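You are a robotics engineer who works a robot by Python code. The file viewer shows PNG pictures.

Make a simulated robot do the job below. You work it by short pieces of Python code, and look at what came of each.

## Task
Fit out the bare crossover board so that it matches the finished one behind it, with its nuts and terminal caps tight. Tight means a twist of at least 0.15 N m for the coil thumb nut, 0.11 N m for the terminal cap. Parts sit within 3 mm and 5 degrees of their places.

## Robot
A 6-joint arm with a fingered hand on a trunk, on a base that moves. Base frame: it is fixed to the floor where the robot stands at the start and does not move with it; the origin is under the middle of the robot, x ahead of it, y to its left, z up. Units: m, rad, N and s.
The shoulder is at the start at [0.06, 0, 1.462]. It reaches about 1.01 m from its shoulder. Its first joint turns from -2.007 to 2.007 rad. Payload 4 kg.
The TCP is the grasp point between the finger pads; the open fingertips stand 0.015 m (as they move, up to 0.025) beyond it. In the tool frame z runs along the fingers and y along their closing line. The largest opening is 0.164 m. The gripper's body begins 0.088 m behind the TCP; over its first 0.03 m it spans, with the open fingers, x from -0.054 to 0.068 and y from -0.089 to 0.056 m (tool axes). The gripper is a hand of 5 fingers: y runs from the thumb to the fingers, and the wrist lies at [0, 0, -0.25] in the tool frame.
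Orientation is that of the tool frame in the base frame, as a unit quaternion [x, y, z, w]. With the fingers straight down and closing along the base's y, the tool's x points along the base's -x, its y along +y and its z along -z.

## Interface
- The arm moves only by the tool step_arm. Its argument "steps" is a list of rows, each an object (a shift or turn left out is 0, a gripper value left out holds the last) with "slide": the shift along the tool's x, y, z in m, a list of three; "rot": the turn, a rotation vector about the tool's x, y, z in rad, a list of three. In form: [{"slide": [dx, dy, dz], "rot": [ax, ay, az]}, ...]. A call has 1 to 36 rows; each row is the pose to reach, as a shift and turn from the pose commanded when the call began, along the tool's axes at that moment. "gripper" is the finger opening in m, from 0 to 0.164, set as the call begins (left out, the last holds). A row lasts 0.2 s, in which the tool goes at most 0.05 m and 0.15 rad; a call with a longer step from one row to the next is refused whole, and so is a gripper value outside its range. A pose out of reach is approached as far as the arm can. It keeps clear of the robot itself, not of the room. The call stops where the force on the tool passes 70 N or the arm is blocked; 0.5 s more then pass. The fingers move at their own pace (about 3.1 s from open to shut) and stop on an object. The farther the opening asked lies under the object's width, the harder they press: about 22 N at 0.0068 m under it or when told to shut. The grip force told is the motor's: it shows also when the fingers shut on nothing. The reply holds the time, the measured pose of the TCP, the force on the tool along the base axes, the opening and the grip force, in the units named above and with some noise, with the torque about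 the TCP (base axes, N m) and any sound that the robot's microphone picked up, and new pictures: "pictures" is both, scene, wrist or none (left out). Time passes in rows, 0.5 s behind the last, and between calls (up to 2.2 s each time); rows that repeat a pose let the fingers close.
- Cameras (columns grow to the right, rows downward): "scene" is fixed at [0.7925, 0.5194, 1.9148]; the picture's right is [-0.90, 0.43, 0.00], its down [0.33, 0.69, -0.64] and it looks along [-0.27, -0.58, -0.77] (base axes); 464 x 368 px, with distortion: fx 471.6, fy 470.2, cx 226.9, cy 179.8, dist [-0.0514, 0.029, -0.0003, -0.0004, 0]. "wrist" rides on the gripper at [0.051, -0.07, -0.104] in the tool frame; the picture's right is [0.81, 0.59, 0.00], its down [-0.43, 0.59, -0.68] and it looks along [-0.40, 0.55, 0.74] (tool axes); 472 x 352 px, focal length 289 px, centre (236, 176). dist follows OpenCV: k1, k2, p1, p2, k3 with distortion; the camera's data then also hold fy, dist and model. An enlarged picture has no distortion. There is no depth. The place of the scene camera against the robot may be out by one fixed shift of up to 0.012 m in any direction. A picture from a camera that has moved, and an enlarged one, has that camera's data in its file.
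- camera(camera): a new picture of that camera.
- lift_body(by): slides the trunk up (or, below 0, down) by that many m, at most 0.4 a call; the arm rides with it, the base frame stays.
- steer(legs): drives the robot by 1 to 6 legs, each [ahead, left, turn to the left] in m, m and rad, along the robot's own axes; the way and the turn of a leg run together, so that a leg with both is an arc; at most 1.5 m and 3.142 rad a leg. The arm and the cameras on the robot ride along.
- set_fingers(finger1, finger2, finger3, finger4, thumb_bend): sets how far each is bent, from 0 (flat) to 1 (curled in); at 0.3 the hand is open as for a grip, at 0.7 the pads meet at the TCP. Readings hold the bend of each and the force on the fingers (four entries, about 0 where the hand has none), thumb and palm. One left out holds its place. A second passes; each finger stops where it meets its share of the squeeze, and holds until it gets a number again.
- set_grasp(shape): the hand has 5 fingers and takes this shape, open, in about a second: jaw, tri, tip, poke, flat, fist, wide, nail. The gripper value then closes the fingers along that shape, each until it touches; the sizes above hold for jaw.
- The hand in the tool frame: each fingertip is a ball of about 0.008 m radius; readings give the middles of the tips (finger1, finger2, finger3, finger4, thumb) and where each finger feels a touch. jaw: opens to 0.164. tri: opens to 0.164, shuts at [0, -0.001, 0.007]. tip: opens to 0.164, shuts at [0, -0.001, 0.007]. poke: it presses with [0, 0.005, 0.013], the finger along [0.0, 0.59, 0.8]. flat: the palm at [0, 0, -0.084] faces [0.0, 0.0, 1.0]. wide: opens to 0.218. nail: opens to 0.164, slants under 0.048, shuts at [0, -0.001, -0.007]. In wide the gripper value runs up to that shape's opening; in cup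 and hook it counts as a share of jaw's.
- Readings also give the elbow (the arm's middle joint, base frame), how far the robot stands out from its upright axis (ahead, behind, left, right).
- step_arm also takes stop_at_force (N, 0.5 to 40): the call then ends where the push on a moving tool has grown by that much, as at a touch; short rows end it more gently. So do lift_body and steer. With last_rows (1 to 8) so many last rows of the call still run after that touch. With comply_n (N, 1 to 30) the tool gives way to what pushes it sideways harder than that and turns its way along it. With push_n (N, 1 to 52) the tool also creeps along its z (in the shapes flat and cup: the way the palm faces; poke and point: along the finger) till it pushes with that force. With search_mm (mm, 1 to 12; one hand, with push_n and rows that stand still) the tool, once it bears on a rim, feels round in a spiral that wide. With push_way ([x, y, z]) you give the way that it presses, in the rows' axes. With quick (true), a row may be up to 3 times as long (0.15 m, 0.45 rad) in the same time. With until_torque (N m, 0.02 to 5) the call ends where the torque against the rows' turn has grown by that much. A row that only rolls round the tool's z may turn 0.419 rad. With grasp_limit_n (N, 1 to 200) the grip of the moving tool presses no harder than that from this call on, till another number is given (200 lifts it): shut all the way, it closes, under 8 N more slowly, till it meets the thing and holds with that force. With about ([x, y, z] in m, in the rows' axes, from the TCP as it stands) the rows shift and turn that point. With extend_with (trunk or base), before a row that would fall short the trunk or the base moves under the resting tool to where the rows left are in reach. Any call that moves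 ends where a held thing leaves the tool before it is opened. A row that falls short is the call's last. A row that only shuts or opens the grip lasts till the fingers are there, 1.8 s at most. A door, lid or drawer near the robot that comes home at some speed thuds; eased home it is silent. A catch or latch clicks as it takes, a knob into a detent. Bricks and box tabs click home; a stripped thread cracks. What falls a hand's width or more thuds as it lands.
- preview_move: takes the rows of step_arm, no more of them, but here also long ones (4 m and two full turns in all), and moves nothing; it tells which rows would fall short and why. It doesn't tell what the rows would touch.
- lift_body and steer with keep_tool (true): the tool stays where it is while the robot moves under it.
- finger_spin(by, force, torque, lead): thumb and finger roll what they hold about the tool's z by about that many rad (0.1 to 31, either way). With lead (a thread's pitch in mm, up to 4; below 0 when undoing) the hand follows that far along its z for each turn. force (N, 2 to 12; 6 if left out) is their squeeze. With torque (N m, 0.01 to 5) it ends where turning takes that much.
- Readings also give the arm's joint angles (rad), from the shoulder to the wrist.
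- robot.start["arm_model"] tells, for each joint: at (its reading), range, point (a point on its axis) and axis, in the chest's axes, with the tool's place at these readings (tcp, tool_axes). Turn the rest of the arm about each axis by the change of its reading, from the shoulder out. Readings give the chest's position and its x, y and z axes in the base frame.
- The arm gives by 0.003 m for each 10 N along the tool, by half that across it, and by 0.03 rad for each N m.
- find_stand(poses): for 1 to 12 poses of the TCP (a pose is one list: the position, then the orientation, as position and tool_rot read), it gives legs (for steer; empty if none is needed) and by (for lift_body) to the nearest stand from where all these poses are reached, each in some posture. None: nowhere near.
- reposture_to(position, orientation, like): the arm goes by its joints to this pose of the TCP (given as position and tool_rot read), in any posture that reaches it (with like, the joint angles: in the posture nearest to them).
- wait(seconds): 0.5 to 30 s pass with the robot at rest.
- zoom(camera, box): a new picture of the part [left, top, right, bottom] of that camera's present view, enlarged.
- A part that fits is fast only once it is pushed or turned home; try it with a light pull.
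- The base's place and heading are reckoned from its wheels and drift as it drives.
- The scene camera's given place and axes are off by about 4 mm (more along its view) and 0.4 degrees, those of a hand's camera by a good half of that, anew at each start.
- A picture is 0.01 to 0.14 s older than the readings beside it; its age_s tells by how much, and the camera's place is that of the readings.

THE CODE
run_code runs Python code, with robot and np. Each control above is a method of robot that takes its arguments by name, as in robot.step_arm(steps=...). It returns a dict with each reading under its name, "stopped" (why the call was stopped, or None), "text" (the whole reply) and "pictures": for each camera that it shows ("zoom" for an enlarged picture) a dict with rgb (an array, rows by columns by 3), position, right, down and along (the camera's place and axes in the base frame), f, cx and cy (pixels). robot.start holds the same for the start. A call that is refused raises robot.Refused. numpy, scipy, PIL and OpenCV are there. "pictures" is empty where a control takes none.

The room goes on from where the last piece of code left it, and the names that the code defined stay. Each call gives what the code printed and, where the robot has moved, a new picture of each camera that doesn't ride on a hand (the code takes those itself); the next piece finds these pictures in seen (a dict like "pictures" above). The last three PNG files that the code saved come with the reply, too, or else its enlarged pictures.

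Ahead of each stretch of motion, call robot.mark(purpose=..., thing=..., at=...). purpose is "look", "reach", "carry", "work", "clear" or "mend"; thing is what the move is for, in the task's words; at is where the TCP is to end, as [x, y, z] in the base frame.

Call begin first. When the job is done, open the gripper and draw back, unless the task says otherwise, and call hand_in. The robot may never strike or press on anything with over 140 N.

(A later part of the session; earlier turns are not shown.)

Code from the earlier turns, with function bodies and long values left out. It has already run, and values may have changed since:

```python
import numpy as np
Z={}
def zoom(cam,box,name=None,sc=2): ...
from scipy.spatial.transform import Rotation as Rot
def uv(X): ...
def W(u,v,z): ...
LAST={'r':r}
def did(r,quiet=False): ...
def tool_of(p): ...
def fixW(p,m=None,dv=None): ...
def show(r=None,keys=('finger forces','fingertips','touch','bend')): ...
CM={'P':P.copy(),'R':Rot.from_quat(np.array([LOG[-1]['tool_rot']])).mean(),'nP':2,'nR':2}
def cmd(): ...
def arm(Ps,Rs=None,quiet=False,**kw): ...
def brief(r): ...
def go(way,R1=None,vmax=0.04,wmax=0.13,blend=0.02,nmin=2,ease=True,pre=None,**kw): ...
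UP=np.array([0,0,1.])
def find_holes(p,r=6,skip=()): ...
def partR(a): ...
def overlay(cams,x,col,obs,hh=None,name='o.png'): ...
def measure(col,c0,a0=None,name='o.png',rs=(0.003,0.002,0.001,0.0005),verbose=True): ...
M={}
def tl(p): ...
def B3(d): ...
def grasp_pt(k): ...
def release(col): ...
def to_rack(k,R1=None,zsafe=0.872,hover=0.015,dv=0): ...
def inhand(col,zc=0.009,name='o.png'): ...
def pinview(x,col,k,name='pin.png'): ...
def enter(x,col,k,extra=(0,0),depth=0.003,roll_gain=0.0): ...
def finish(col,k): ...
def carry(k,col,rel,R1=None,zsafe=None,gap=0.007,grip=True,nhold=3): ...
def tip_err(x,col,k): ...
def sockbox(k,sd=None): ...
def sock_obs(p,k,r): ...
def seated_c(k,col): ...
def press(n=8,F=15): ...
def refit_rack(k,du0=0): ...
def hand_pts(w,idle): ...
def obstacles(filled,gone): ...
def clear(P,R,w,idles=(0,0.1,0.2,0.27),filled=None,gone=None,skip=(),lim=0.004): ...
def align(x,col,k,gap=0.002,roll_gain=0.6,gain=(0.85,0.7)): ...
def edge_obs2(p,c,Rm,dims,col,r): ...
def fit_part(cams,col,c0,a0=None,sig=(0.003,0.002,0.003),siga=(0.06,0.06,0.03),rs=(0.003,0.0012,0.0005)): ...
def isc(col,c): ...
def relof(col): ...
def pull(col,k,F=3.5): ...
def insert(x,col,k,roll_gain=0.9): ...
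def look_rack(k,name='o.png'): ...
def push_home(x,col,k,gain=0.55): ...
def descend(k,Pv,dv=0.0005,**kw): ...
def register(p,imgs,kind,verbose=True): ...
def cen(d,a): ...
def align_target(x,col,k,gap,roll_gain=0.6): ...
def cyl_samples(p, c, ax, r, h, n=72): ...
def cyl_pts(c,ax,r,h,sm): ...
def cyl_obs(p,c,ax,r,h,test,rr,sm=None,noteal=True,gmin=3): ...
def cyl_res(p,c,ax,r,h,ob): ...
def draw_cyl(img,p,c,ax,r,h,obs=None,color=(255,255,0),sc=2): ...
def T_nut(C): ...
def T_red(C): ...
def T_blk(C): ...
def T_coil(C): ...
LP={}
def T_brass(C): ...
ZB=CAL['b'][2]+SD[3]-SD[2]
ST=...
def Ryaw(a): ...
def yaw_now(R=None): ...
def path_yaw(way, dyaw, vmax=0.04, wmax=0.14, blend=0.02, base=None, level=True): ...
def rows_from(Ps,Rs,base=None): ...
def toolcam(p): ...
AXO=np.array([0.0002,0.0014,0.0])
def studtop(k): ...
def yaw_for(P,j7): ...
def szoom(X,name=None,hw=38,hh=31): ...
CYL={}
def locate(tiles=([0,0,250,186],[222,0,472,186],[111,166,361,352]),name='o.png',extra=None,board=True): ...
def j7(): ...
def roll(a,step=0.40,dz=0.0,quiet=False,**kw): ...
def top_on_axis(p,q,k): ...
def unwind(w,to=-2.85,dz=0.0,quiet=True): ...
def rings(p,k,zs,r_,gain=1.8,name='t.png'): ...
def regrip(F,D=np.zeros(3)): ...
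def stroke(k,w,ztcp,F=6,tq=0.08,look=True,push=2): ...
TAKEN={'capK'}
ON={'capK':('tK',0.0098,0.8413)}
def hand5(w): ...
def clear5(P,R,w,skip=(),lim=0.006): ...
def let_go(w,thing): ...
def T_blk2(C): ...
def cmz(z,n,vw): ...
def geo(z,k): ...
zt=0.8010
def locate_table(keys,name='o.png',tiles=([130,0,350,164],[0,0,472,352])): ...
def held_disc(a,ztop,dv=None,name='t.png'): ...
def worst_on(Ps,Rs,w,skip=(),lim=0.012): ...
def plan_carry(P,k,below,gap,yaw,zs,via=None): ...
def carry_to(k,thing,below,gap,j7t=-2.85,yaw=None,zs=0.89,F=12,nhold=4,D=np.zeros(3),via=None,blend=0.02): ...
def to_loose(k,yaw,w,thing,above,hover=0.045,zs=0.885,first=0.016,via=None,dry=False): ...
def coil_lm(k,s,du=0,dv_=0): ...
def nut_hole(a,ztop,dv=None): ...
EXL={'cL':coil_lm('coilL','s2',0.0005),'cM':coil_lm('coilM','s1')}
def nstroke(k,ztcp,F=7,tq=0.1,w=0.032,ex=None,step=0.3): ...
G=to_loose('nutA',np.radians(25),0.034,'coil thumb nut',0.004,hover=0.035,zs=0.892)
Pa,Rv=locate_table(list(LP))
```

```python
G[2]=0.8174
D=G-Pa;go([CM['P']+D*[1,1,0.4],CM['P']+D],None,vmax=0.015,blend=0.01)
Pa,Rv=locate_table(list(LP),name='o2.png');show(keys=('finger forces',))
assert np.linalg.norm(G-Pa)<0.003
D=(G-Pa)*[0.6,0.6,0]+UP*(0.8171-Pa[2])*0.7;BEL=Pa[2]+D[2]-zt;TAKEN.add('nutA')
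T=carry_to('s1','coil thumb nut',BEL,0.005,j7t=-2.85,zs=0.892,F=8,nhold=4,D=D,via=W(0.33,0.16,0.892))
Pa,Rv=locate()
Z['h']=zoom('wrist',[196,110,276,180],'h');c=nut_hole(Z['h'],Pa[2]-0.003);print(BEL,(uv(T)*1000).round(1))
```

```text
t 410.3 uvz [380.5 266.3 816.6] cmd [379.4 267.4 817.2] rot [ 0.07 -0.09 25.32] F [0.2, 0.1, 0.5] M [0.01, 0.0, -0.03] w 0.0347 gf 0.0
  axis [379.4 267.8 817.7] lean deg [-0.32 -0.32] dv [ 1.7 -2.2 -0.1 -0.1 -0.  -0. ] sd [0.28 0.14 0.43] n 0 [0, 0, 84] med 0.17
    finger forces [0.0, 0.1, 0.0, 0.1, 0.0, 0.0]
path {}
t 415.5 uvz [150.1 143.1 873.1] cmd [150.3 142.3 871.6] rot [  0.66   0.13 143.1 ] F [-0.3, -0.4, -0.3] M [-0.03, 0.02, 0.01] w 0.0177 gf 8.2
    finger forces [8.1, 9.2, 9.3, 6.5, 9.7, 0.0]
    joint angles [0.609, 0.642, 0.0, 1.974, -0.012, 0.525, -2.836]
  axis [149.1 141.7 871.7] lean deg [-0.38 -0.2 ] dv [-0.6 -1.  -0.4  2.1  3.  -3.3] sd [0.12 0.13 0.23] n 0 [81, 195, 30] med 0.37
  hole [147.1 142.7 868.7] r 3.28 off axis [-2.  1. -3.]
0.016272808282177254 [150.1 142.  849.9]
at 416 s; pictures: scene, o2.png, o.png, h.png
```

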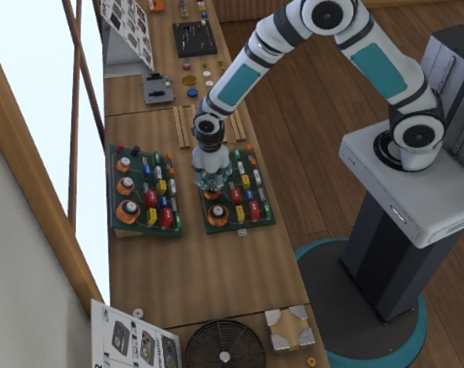

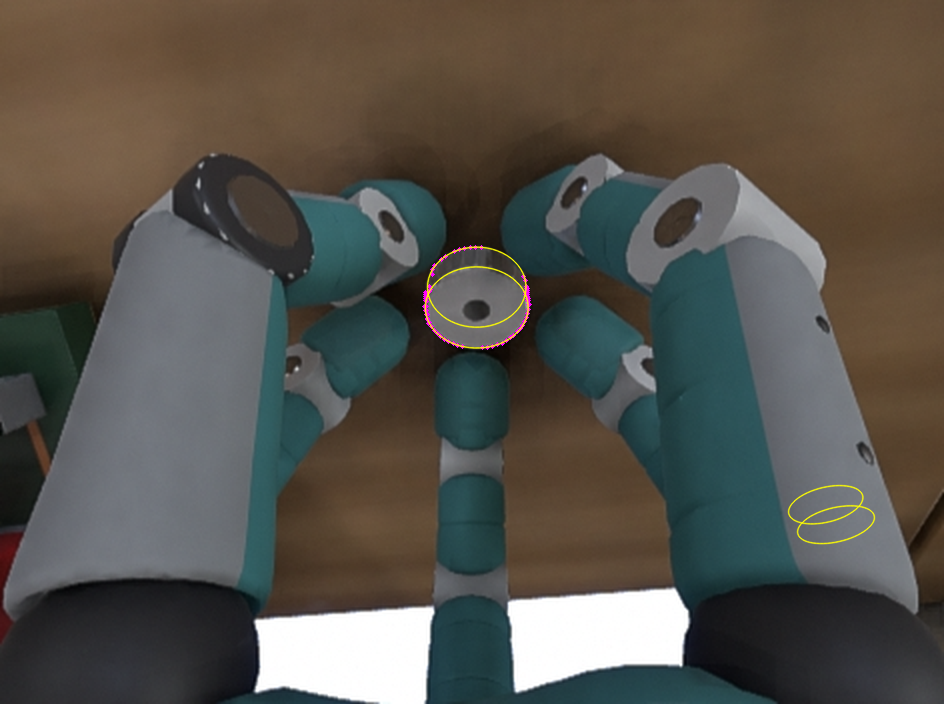

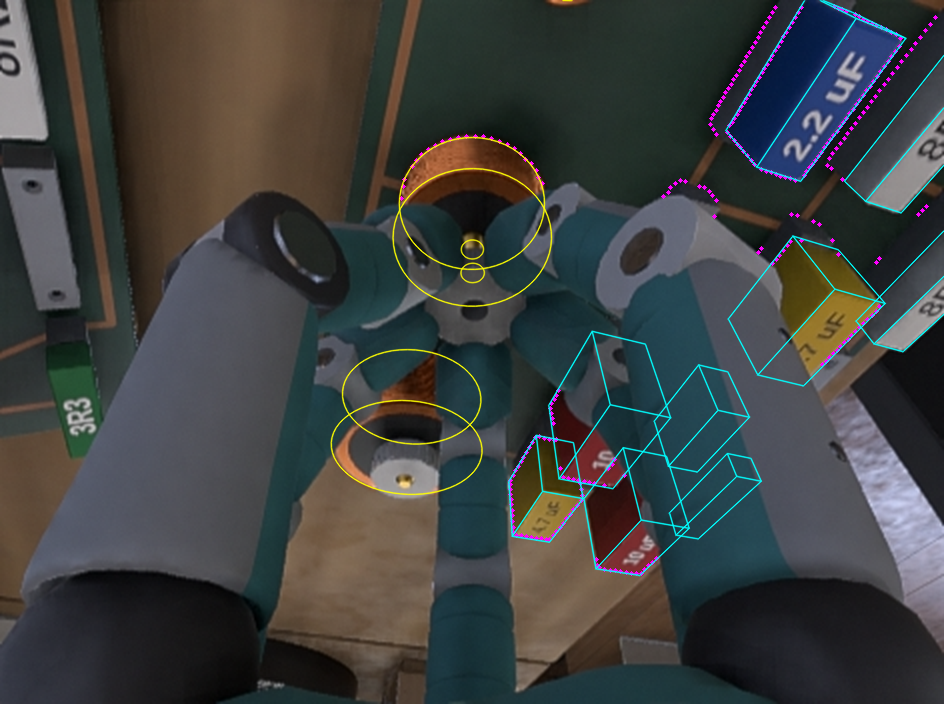

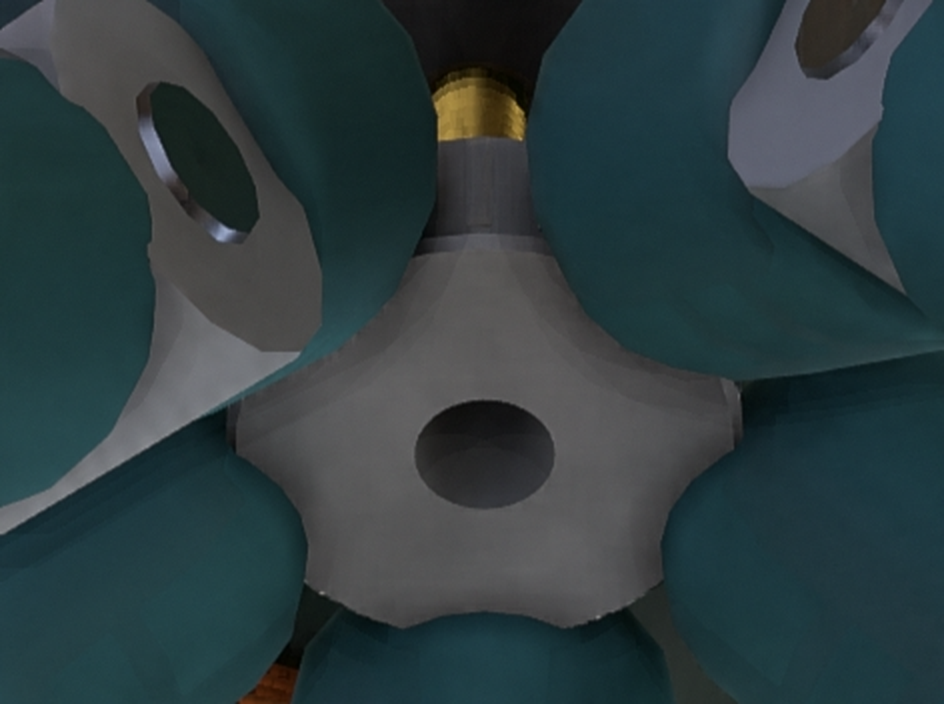

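```python
D=B3([0.0008,0.0,0]);P=CM['P'].copy()
r=arm([P+D-UP*z for z in (0.0015,0.0035,0.0055,0.0075,0.0095,0.0115,0.0135,0.015)],stop_at_force=3.5);show(keys=('finger forces',))
Pa,Rv=locate()
Z['h']=zoom('wrist',[196,110,276,180],'h');c=nut_hole(Z['h'],Pa[2]-0.0056)
print('nut bottom over coil',(Pa[2]-0.0176-ZB-0.024)*1000)
```

```text
t 417.1 uvz [150.8 142.7 864.8] cmd [150.8 142.7 864.8] rot [ -0.18   0.24 143.57] F [0.1, 0.2, 0.1] M [-0.02, -0.01, 0.0] w 0.0178 gf 8.1
    stopped in row 5: the force on the tool changed by as much as was asked; the commanded pose now lies on the row's line, as far along as the tool got
    finger forces [7.9, 9.1, 9.5, 7.1, 10.1, 0.1]
  axis [149.9 141.  864.3] lean deg [ 0.03 -0.19] dv [-1.  -0.5 -1.   1.1  3.9 -0.3] sd [0.13 0.12 0.24] n 0 [66, 192, 26] med 0.45
  hole [149.9 141.4 858.7] r 3.4 off axis [ 0.   0.4 -5.6]
nut bottom over coil 10.370175311926653
at 417 s; pictures: scene, o.png, h.png
```

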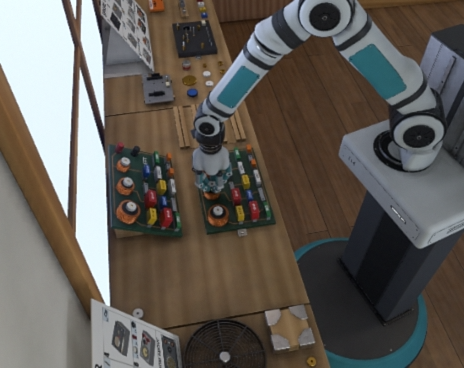

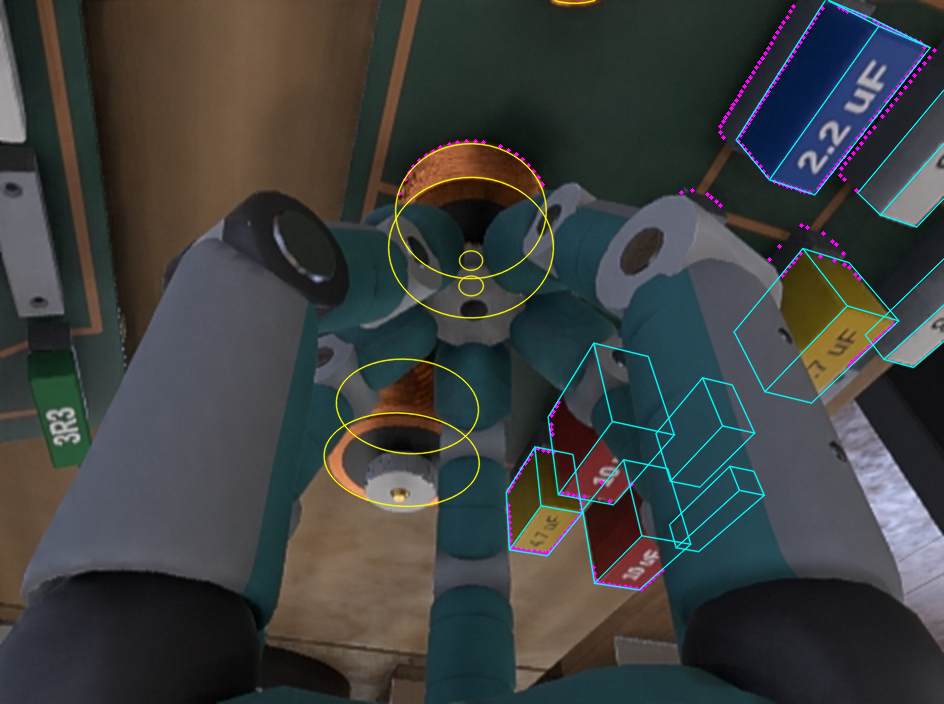

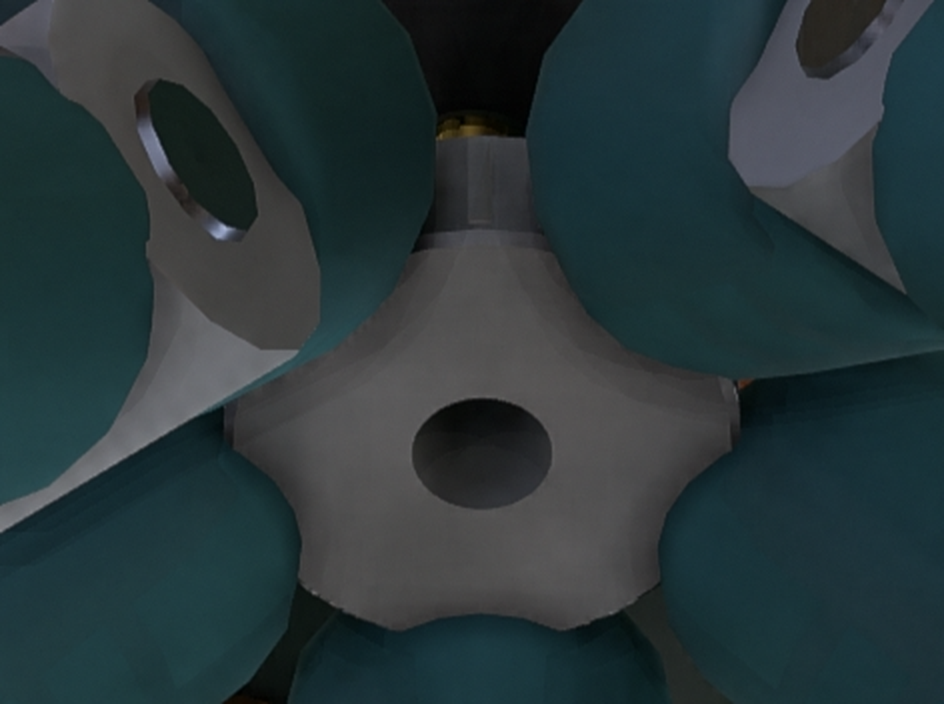

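```python
robot.mark(purpose='work',thing='coil thumb nut',at=list(W(ST['s1'][0],ST['s1'][1],ZB+0.024+0.017)))
r=roll(2.85-j7(),step=0.3,until_torque=0.08,push_n=2.5);show(keys=('finger forces','fingertips'))
Pa,Rv=locate()
Z['h']=zoom('wrist',[196,110,276,180],'h');c=nut_hole(Z['h'],Pa[2]-0.005)
```

```text
t 421.8 uvz [150.4 141.2 855.3] cmd [150.8 142.7 854. ] rot [ -0.25   0.03 175.8 ] F [-0.8, 4.5, 3.1] M [0.02, 0.02, 0.05] w 0.0176 gf 8.6
    turned 5.71 j7 2.855
    finger forces [7.6, 9.8, 10.2, 7.1, 10.0, 0.0]
    fingertips [[0.017, -0.0051, 0.0073], [0.0095, 0.0136, 0.0071], [-0.0103, 0.0141, 0.0065], [-0.0164, -0.0047, 0.0066], [0.0006, -0.0181, 0.0067]]
  axis [149.3 141.7 855.3] lean deg [0.19 0.17] dv [-0.2 -1.  -1.   0.6  3.4  3.8] sd [0.11 0.08 0.18] n 0 [30, 200, 80] med 0.44
  hole [149.9 142.3 850.3] r 3.37 off axis [ 0.6  0.6 -5. ]
at 422 s; pictures: scene, o.png, h.png
```

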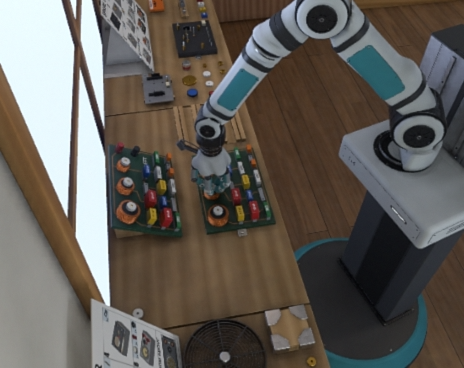

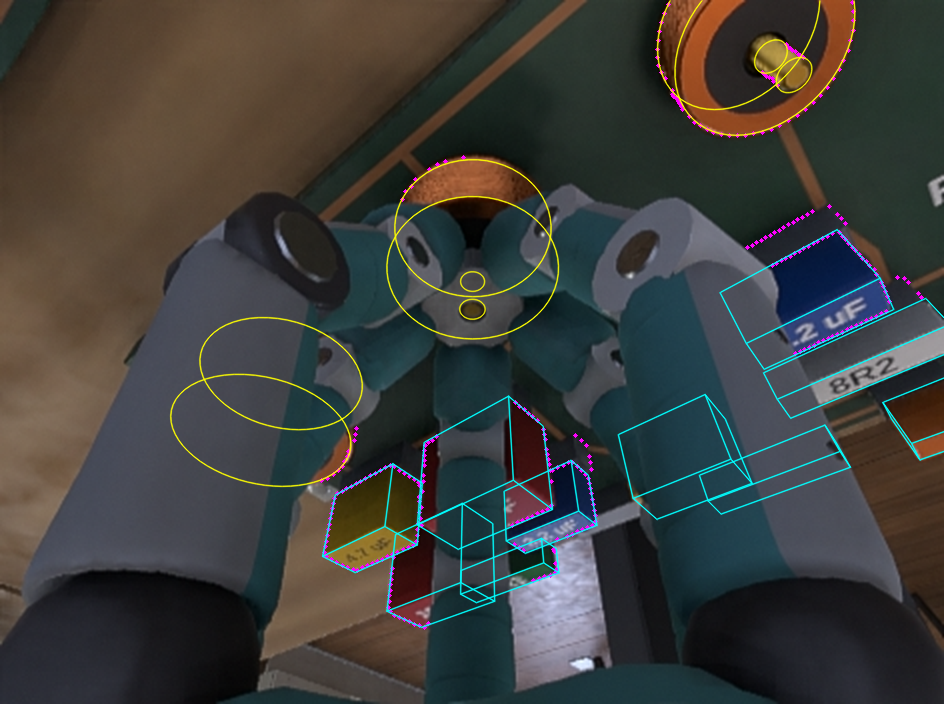

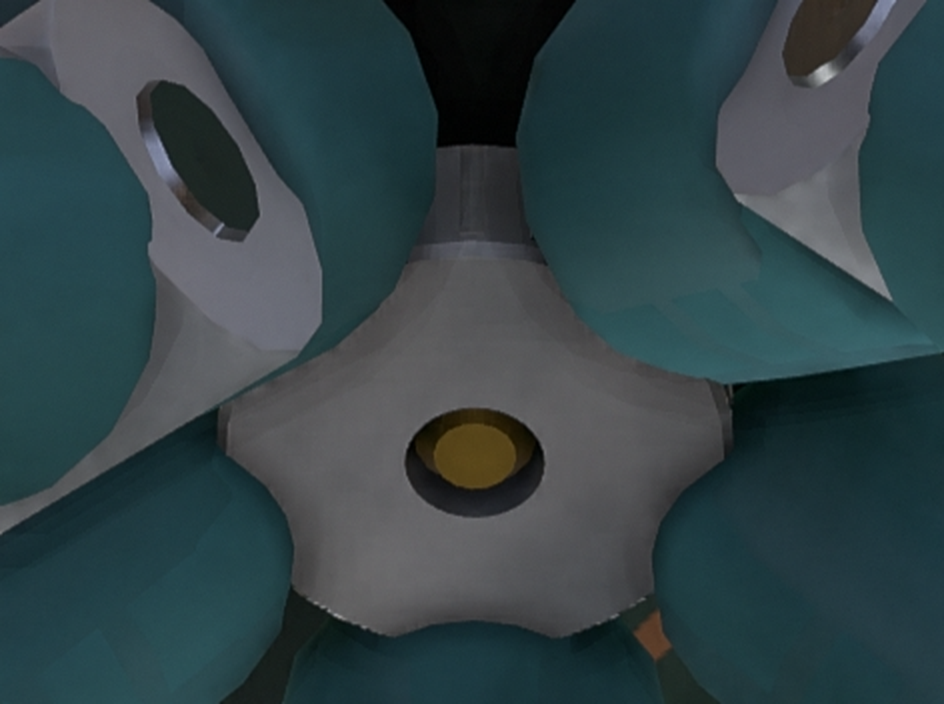

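```python
ZTRUE=[0.8553-3.1*0.0004]
r=nstroke('s1',0.8541,F=7,tq=0.1)
if not r['stopped']: r=nstroke('s1',0.8536,F=8,tq=0.1)
```

```text
t 425.8 uvz [150.5 140.9 855.8] cmd [151.7 142.3 854. ] rot [  0.    0.  143.1] F [-1.0, 0.2, -0.2] M [0.02, -0.02, 0.03] w 0.0299 gf 0.1
  axis [149.4 140.5 855.1] lean deg [0.19 0.21] dv [-0.2 -1.9 -2.   2.1 -0.6 -6.3] sd [0.12 0.1  0.19] n 0 [34, 187, 40] med 0.41
   gripped F [-0.9, 0.5, 0.2] [6.3, 7.1, 6.0, 5.1, 7.5, 0.0]
t 431.5 uvz [151.2 141.9 854.4] cmd [150.9 142.7 853.9] rot [  0.28   0.21 175.96] F [-1.0, -2.0, 0.3] M [-0.02, 0.01, 0.02] w 0.0185 gf 7.0
    turned 5.72 j7 2.866
    finger forces [7.2, 7.7, 7.2, 5.0, 8.0, 0.0]
t 436.4 uvz [151.3 142.1 855.1] cmd [150.4 142.6 854.1] rot [  0.36   0.28 144.19] F [0.4, -0.3, -0.3] M [-0.01, 0.01, 0.01] w 0.0326 gf 0.2
  axis [150.4 141.5 854. ] lean deg [-0.1   0.07] dv [-1.7 -1.5 -1.3  1.5 -0.7 -7.4] sd [0.12 0.09 0.2 ] n 0 [36, 189, 43] med 0.4
   gripped F [-0.9, 0.7, 0.0] [8.1, 8.0, 7.4, 7.9, 6.6, 0.0]
t 442.6 uvz [150.6 141.8 852.9] cmd [150.6 142.5 852.9] rot [ -0.17  -0.36 176.7 ] F [0.5, -0.8, 0.6] M [0.0, 0.0, 0.04] w 0.019 gf 7.8
    turned 5.7 j7 2.838
    finger forces [8.5, 8.6, 7.8, 9.0, 7.1, 0.0]
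at 443 s; pictures: scene, o.png, h.png
```

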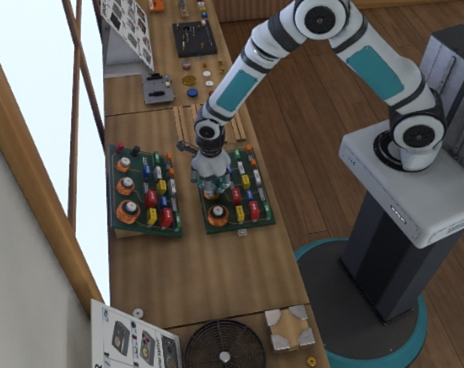

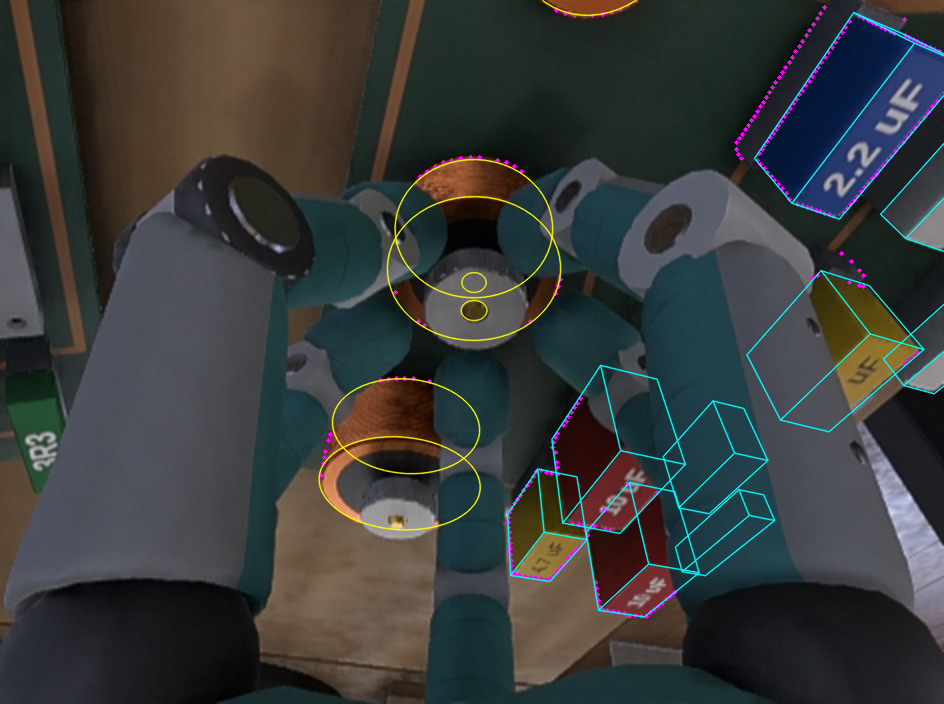

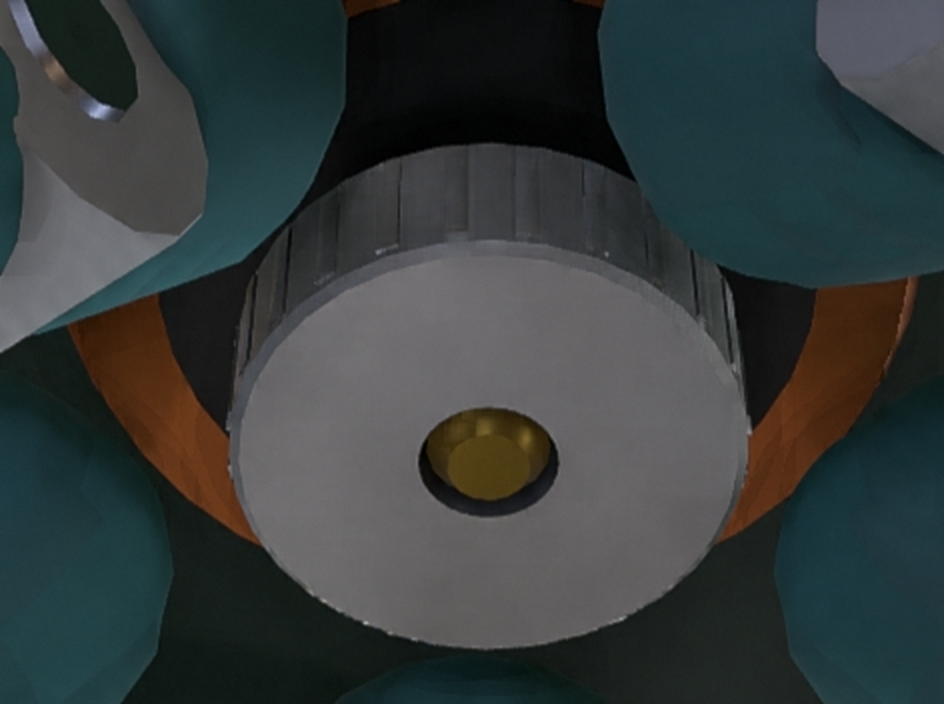

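```python
r=nstroke('s1',0.8532,F=10,tq=0.16,step=0.2)
```

```text
t 447.4 uvz [150.6 142.1 853.2] cmd [150.6 142.5 853.1] rot [ -0.03  -0.21 142.85] F [0.0, -0.2, 0.3] M [0.0, -0.02, -0.04] w 0.0312 gf 0.1
  axis [149.6 141.1 852. ] lean deg [0.05 0.37] dv [-0.2 -2.5 -3.   1.7 -0.7 -3.7] sd [0.11 0.09 0.19] n 0 [37, 187, 38] med 0.38
   gripped F [-0.8, -1.1, -1.3] [7.0, 7.5, 6.4, 6.1, 7.7, 0.0]
t 455.6 uvz [151.2 141.3 852.4] cmd [150.5 142.5 853. ] rot [  0.     0.   177.11] F [0.0, -0.2, -0.5] M [-0.04, -0.01, 0.2] w 0.0177 gf 9.9
    stopped in row 29: the torque grew by the amount asked; the commanded pose is now the measured one
    turned 5.68 j7 2.84
    finger forces [10.7, 11.8, 11.1, 8.9, 10.1, 0.1]
at 456 s; pictures: scene, o.png, h.png
```

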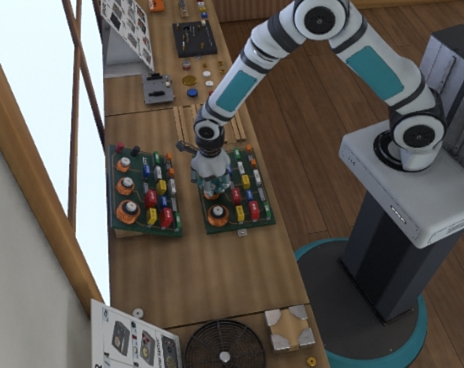

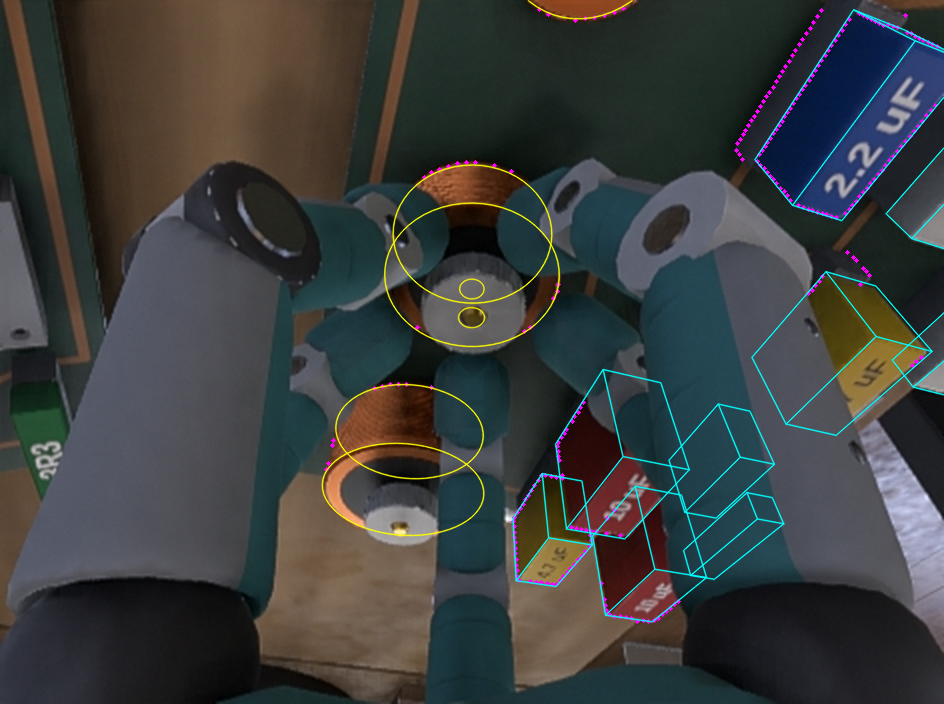

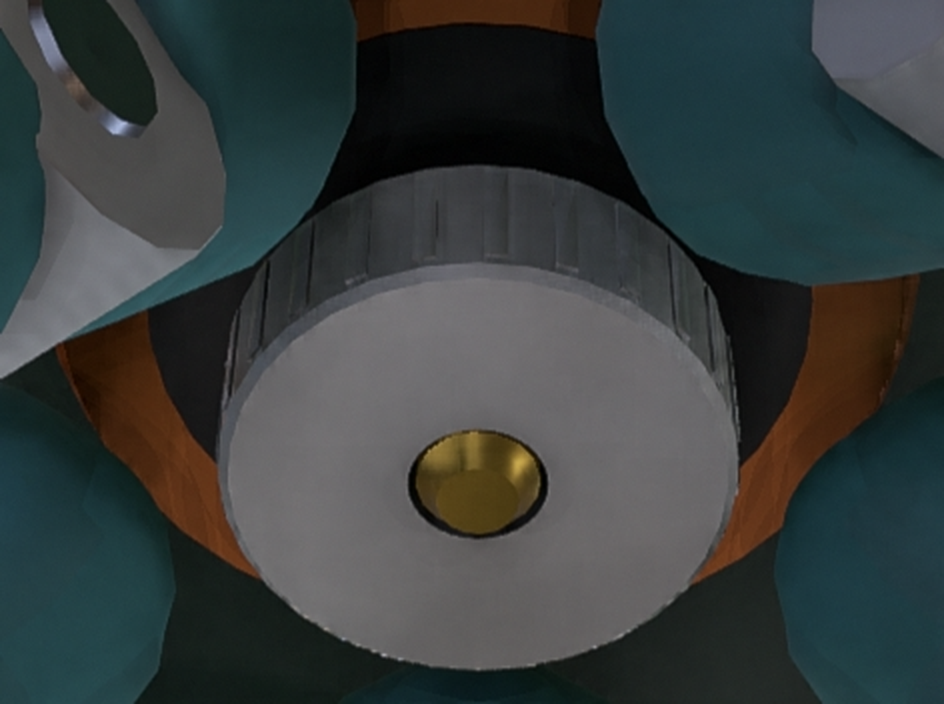

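```python
print(LAST['r'].get("joints allow a turn about the tool's z of"))
r=roll(0.11,step=0.06);show(keys=('finger forces','touch'))
Z['h']=zoom('wrist',[196,110,276,180],'h')
```

```text
[0.175, -5.76]
t 456.3 uvz [150.7 141.4 852.3] cmd [150.5 142.5 853. ] rot [  0.03   0.24 170.69] F [-1.8, -3.2, 0.3] M [-0.03, 0.05, 0.17] w 0.018 gf 10.1
    turned 0.12 j7 2.957
    finger forces [10.0, 11.1, 10.9, 8.9, 9.2, 0.0]
    touch [[0.0121, -0.0023, 0.0072], [0.0081, 0.0105, 0.0083], [-0.0082, 0.011, 0.007], [-0.0102, -0.004, 0.0064], [-0.0004, -0.0114, 0.0071]]
at 456 s; pictures: scene, h.png
```

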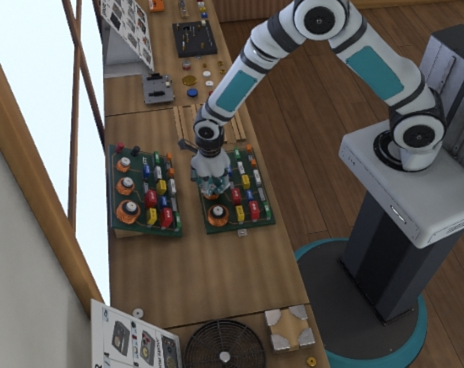

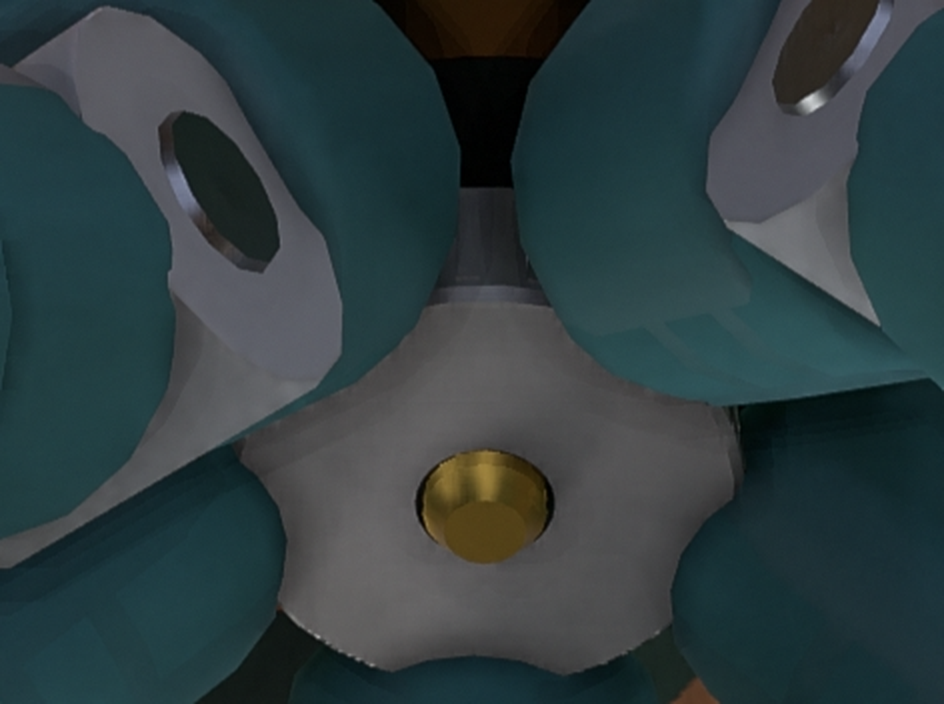

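```python
for i in range(3):
    r=robot.wait(seconds=0.5);did(r,True);print(r['moment'],r.get('mean force'),r['finger forces'])
```

```text
[-0.03, 0.04, 0.16] [-1.25, -2.97, 0.17] [10.2, 11.8, 11.2, 9.5, 8.9, 0.0]
[-0.04, 0.02, 0.13] [-1.53, -2.81, -0.3] [10.2, 12.5, 11.3, 9.0, 8.9, 0.0]
[-0.01, 0.02, 0.11] [-1.46, -3.38, 0.03] [10.0, 12.6, 11.2, 9.4, 8.5, 0.0]
at 458 s; pictures: scene
```

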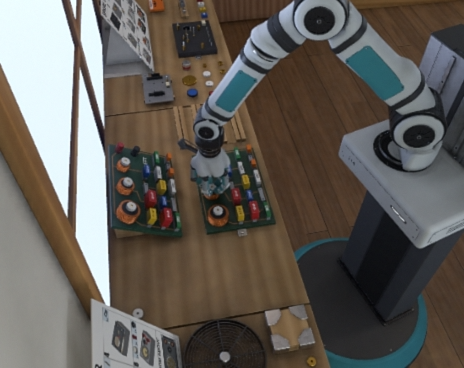

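```python
Fv=np.array(LAST['r']['mean force']);Dv=np.r_[Fv[:2]*0.00018,0];dt=[float(x) for x in CM['R'].inv().apply(Dv)]
a=-1.2;rows=[{'slide':dt}]*2+[{'slide':dt,'rot':[0,0,a*(i+1)/3]} for i in range(3)]
r=robot.step_arm(steps=rows,gripper=0.031);did(r,True);CM['P']=CM['P']+Dv;CM['R']=CM['R']*Rot.from_rotvec([0,0,a]);brief(r)
Pa,Rv=locate();Z['h0']=zoom('wrist',[196,110,276,180],'h0')
regrip(13,(studtop('s1')-Pa)*[1,1,0]*0.5+UP*0.5*(0.8527-Pa[2]));brief(LAST['r'])
r=roll(1.1,step=0.1,until_torque=0.22);show(keys=('finger forces',))
```

```text
t 460.1 uvz [150.7 140.9 852.8] cmd [149.8 142.4 853. ] rot [   0.      0.   -120.46] F [0.6, 0.0, -0.8] M [0.02, -0.01, -0.01] w 0.0317 gf 0.0
  axis [149.1 143.  852. ] lean deg [ 0.14 -0.11] dv [-1.2 -2.5 -1.5 -0.4  4.3 -5.5] sd [0.14 0.1  0.15] n 2 [52, 209, 86] med 0.31
t 461.8 uvz [150.6 140.9 852.6] cmd [150.4 141.7 853.1] rot [  -0.19    0.03 -120.61] F [0.17, 0.16, -0.04] M [0.02, 0.02, 0.0] w 0.0203 gf 10.6
t 464.8 uvz [150.  141.8 851.5] cmd [150.4 141.7 853.1] rot [  -0.36   -0.07 -160.94] F [-0.4, -0.5, -0.2] M [0.0, 0.05, 0.2] w 0.0206 gf 13.0
    stopped in row 8: the torque grew by the amount asked; the commanded pose is now the measured one
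    turned 0.71 j7 2.463
    finger forces [11.1, 13.0, 13.4, 11.8, 11.2, 0.1]
at 465 s; pictures: scene, o.png, h0.png
```

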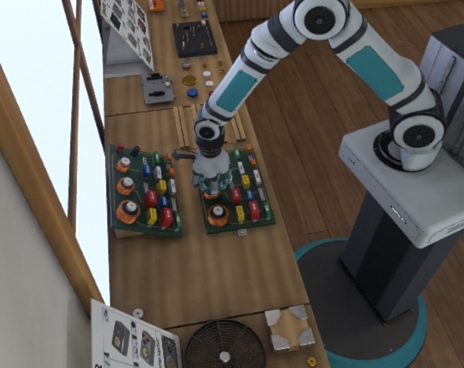

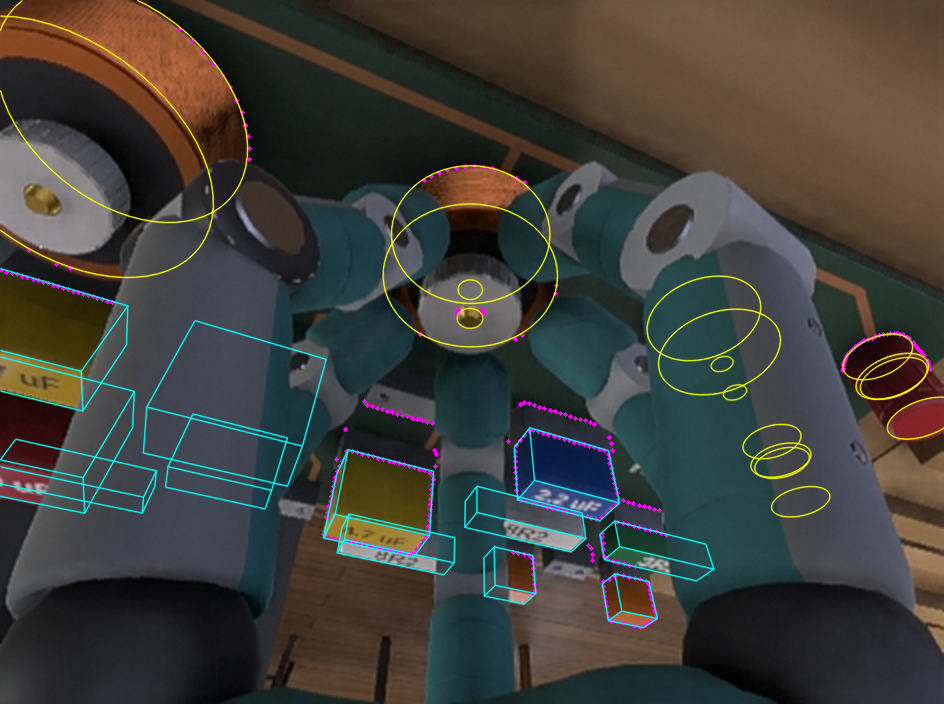

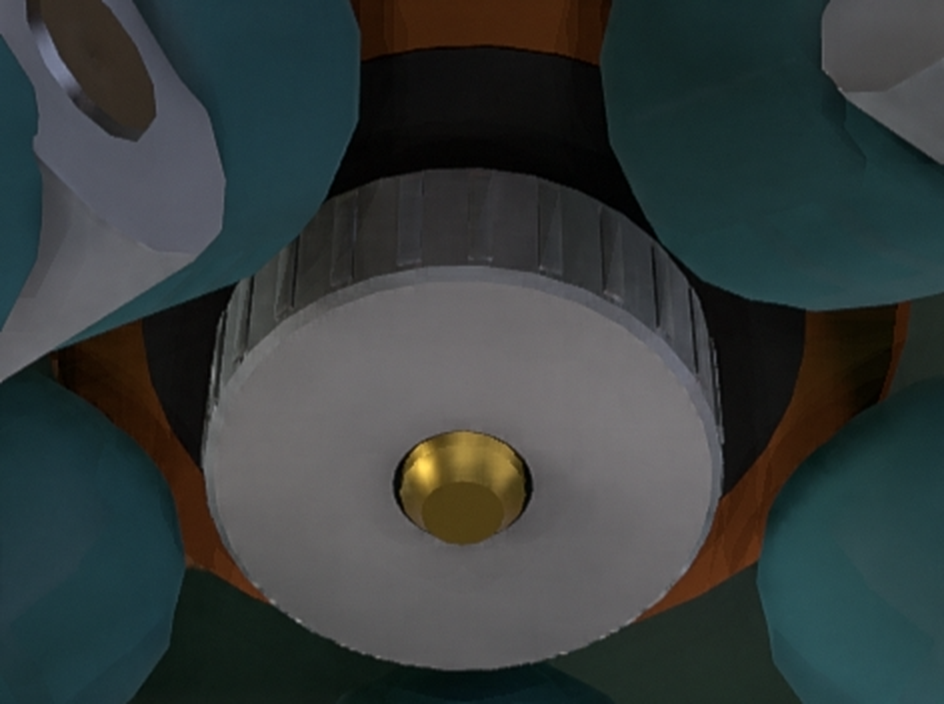

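```python
ON['nutA']=('s1',0.0125,ZB+0.036);CYL.pop('s1')
Gc=LP['nutC']['c']+UP*0.0163
for a_ in (10,18,26,34,42,60,90): print(a_,clear5(Gc,Ryaw(np.radians(a_)),0.033,skip=('nutC','bench'),lim=0.04))
print(np.degrees(yaw_now()),j7())
G=to_loose('nutC',np.radians(22),0.033,'coil thumb nut',0.004,hover=0.035,zs=0.892,via=W(0.40,0.15,0.892),dry=True)
zoom('scene',[80,270,200,368],'s');
```

```text
10 {'card': (14.9, 'f1')}
18 {'card': (19.0, 'f1')}
26 {'card': (14.9, 'f2')}
34 {'card': (11.7, 'f2')}
42 {'card': (9.6, 'f2')}
60 {'card': (8.7, 'f2')}
90 {'card': (19.0, 'f2')}
-161.15364473105402 2.463
path {}
at 465 s; pictures: s.png
```

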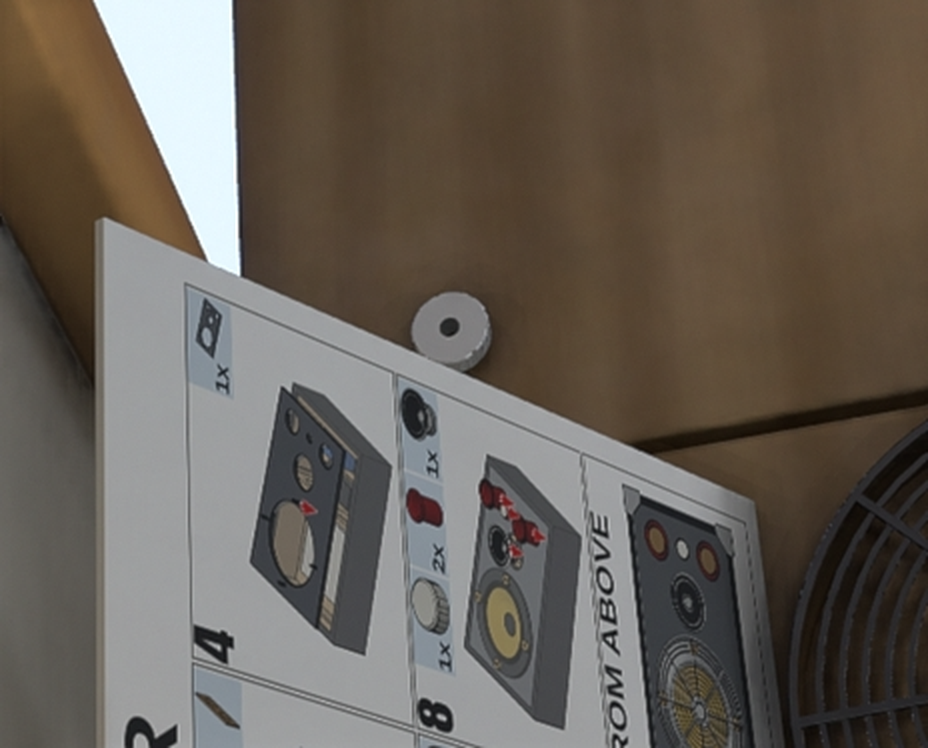

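```python
let_go(0.033,'coil thumb nut')
assert yaw_now()<0
G=to_loose('nutC',np.radians(18),0.033,'coil thumb nut',0.004,hover=0.035,zs=0.892,via=W(0.40,0.15,0.892))
Pa,Rv=locate_table(list(LP));print((uv(G)*1000).round(1));show(keys=('joint angles','fingertips'))
```

```text
t 466.0 uvz [150.2 141.5 851.6] cmd [150.4 141.6 852.8] rot [  -0.13   -0.1  -161.35] F [0.21, -0.27, -0.07] M [-0.01, -0.01, 0.02] w 0.0337 gf 0.0
path {}
t 472.4 uvz [487.3 386.4 850.1] cmd [487.3 385.4 851.5] rot [-0.18 -0.14 17.93] F [1.3, 0.0, 0.2] M [0.06, -0.01, 0.01] w 0.0332 gf 0.0
  axis [486.  386.4 851.9] lean deg [-0.31 -0.16] dv [ 1.1 -3.1  0.1 -0.2 -0.1  0. ] sd [0.26 0.21 0.52] n 0 [0, 0, 78] med 0.09
[487.2 385.1 817. ]
    joint angles [0.019, 1.223, 0.0, 0.885, -0.003, 1.03, -0.07]
    fingertips [[0.0236, -0.0065, 0.0066], [0.0138, 0.0193, 0.0065], [-0.0147, 0.0203, 0.0068], [-0.0228, -0.0082, 0.0062], [-0.0009, -0.0238, 0.0065]]
at 472 s; pictures: scene, o.png
```

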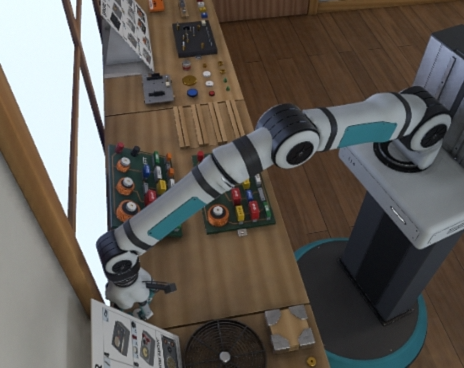

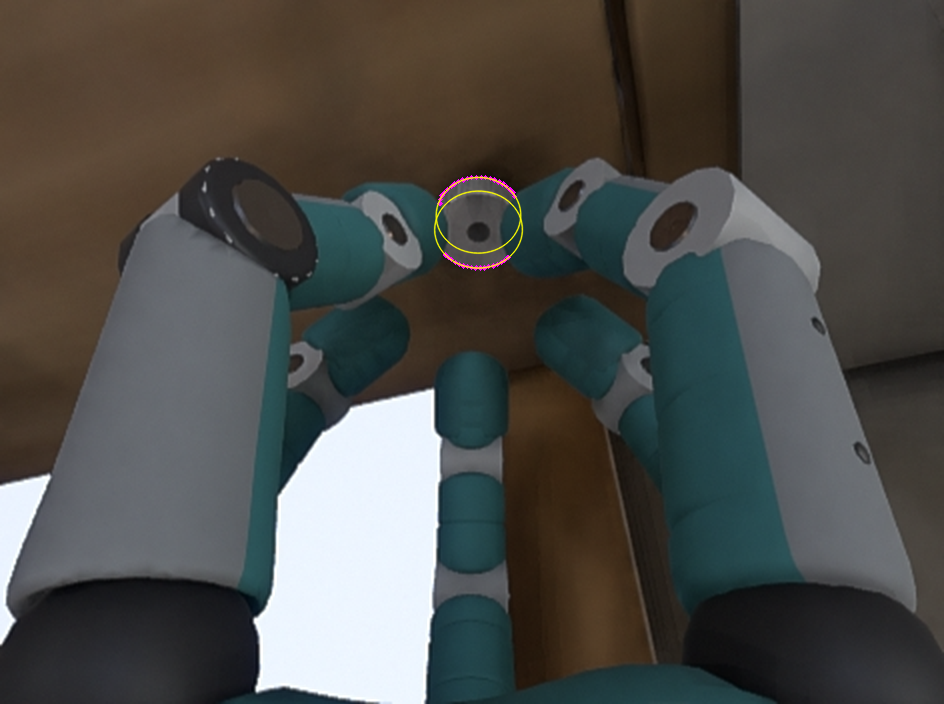

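```python
G[2]=0.8172
D=G-Pa;go([CM['P']+D*[1,1,0.4],CM['P']+D],None,vmax=0.015,blend=0.01)
Pa,Rv=locate_table(list(LP),name='o2.png');show(keys=('finger forces',))
assert np.linalg.norm(G-Pa)<0.003 and np.linalg.norm(LAST['r']['ft_force'])<2.5
D=(G-Pa)*[0.6,0.6,0]+UP*(0.8167-Pa[2])*0.7;BEL=Pa[2]+D[2]-zt;TAKEN.add('nutC')
T=carry_to('s0','coil thumb nut',BEL,0.005,j7t=-2.85,zs=0.892,F=8,nhold=4,D=D,via=W(0.38,0.13,0.892))
Pa,Rv=locate()
Z['h']=zoom('wrist',[196,110,276,180],'h');c=nut_hole(Z['h'],Pa[2]-0.004);print(BEL,(uv(T)*1000).round(1))
```

```text
t 473.7 uvz [487.5 382.7 818. ] cmd [488.2 383.7 817.1] rot [-0.18 -0.14 17.93] F [-0.5, -0.4, 0.0] M [0.0, -0.02, 0.01] w 0.0332 gf 0.1
  axis [487.7 382.3 813.7] lean deg [-0.21 -0.15] dv [-0.9 -1.5 -5.2 -0.  -0.   0. ] sd [0.51 0.32 0.93] n 0 [0, 0, 80] med 0.54
    finger forces [0.0, 0.0, 0.0, 0.0, 0.0, 0.0]
Traceback (most recent call last):
  File "code159", line 5, in <module>
    assert np.linalg.norm(G-Pa)<0.003 and np.linalg.norm(LAST['r']['ft_force'])<2.5
           ^^^^^^^^^^^^^^^^^^^^^^^^^^^^^^^^^^^^^^^^^^^^^^^^^^^^^^^^^^^^^^^^^^^^^^^^
AssertionError
at 474 s; pictures: scene, o2.png
```

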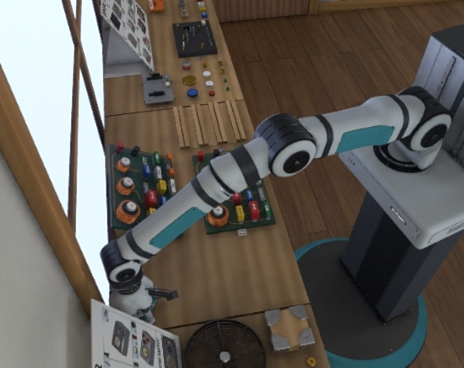

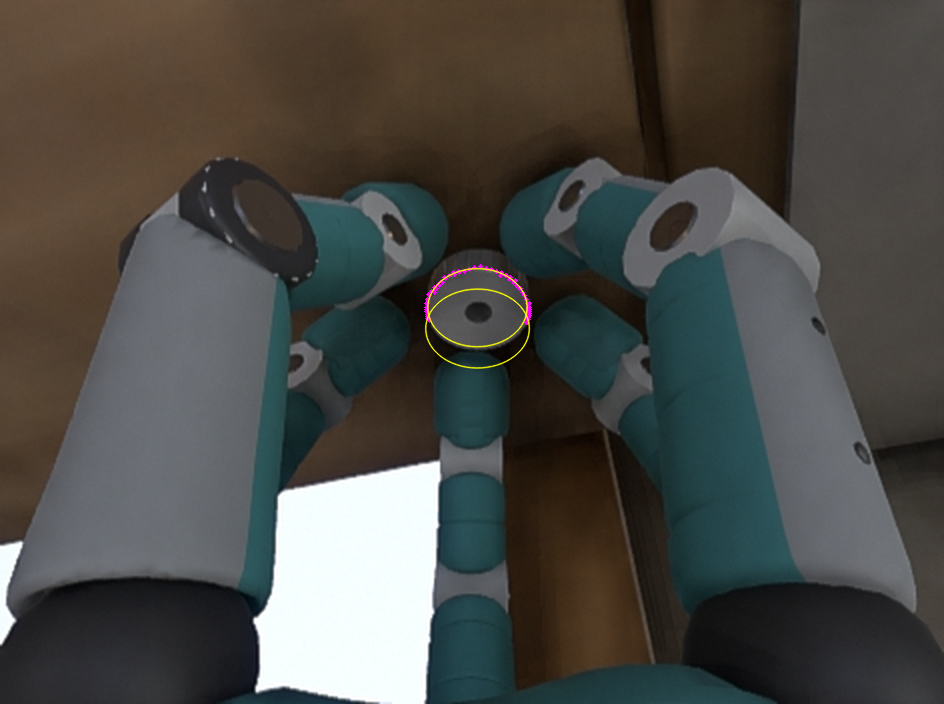

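```python
M['dv']=np.array([0.0011,-0.0022,0,0,0,0]);a=zoom('wrist',[196,110,276,180]);Pv,Rv=tool_of(fixW(a,None,M['dv']));Pa=Pv+Rv@AXO
c=nut_hole(a,Pa[2]-0.0046);off=(c-Pa)*[1,1,0];print((uv(Pa)*1000).round(1))
assert np.linalg.norm(off)<0.002
D=off*0.5-UP*0.0004;BEL=0.0162;TAKEN.add('nutC')
T=carry_to('s0','coil thumb nut',BEL,0.005,j7t=-2.85,zs=0.892,F=8,nhold=4,D=D,via=W(0.38,0.13,0.892))
Pa,Rv=locate()
Z['h']=zoom('wrist',[196,110,276,180],'h');c=nut_hole(Z['h'],Pa[2]-0.004);print(BEL,(uv(T)*1000).round(1))
```

```text
hole [488.2 384.3 814.3] r 3.36 off axis [ 0.7 -0.1 -4.6]
[487.5 384.4 818.9]
path {'card': (10.2, 'f2', 1)}
t 479.7 uvz [ 69.8 145.8 868. ] cmd [ 70.2 144.5 867.3] rot [ -0.14  -0.29 134.58] F [-0.2, 0.8, 0.0] M [0.01, 0.02, 0.01] w 0.0202 gf 8.1
    finger forces [7.3, 7.7, 8.1, 6.5, 7.8, 0.1]
    joint angles [0.756, 0.71, 0.0, 1.85, 0.002, 0.576, -2.847]
  axis [ 68.7 144.7 867.6] lean deg [-0.26  0.32] dv [-0.5 -0.7 -1.  -0.8  2.5 -2.4] sd [0.09 0.06 0.18] n 0 [59, 171, 115] med 0.25
  hole [ 69.4 144.5 863.6] r 3.37 off axis [ 0.7 -0.2 -4. ]
0.0162 [ 70.1 144.  845.9]
at 480 s; pictures: scene, o.png, h.png
```

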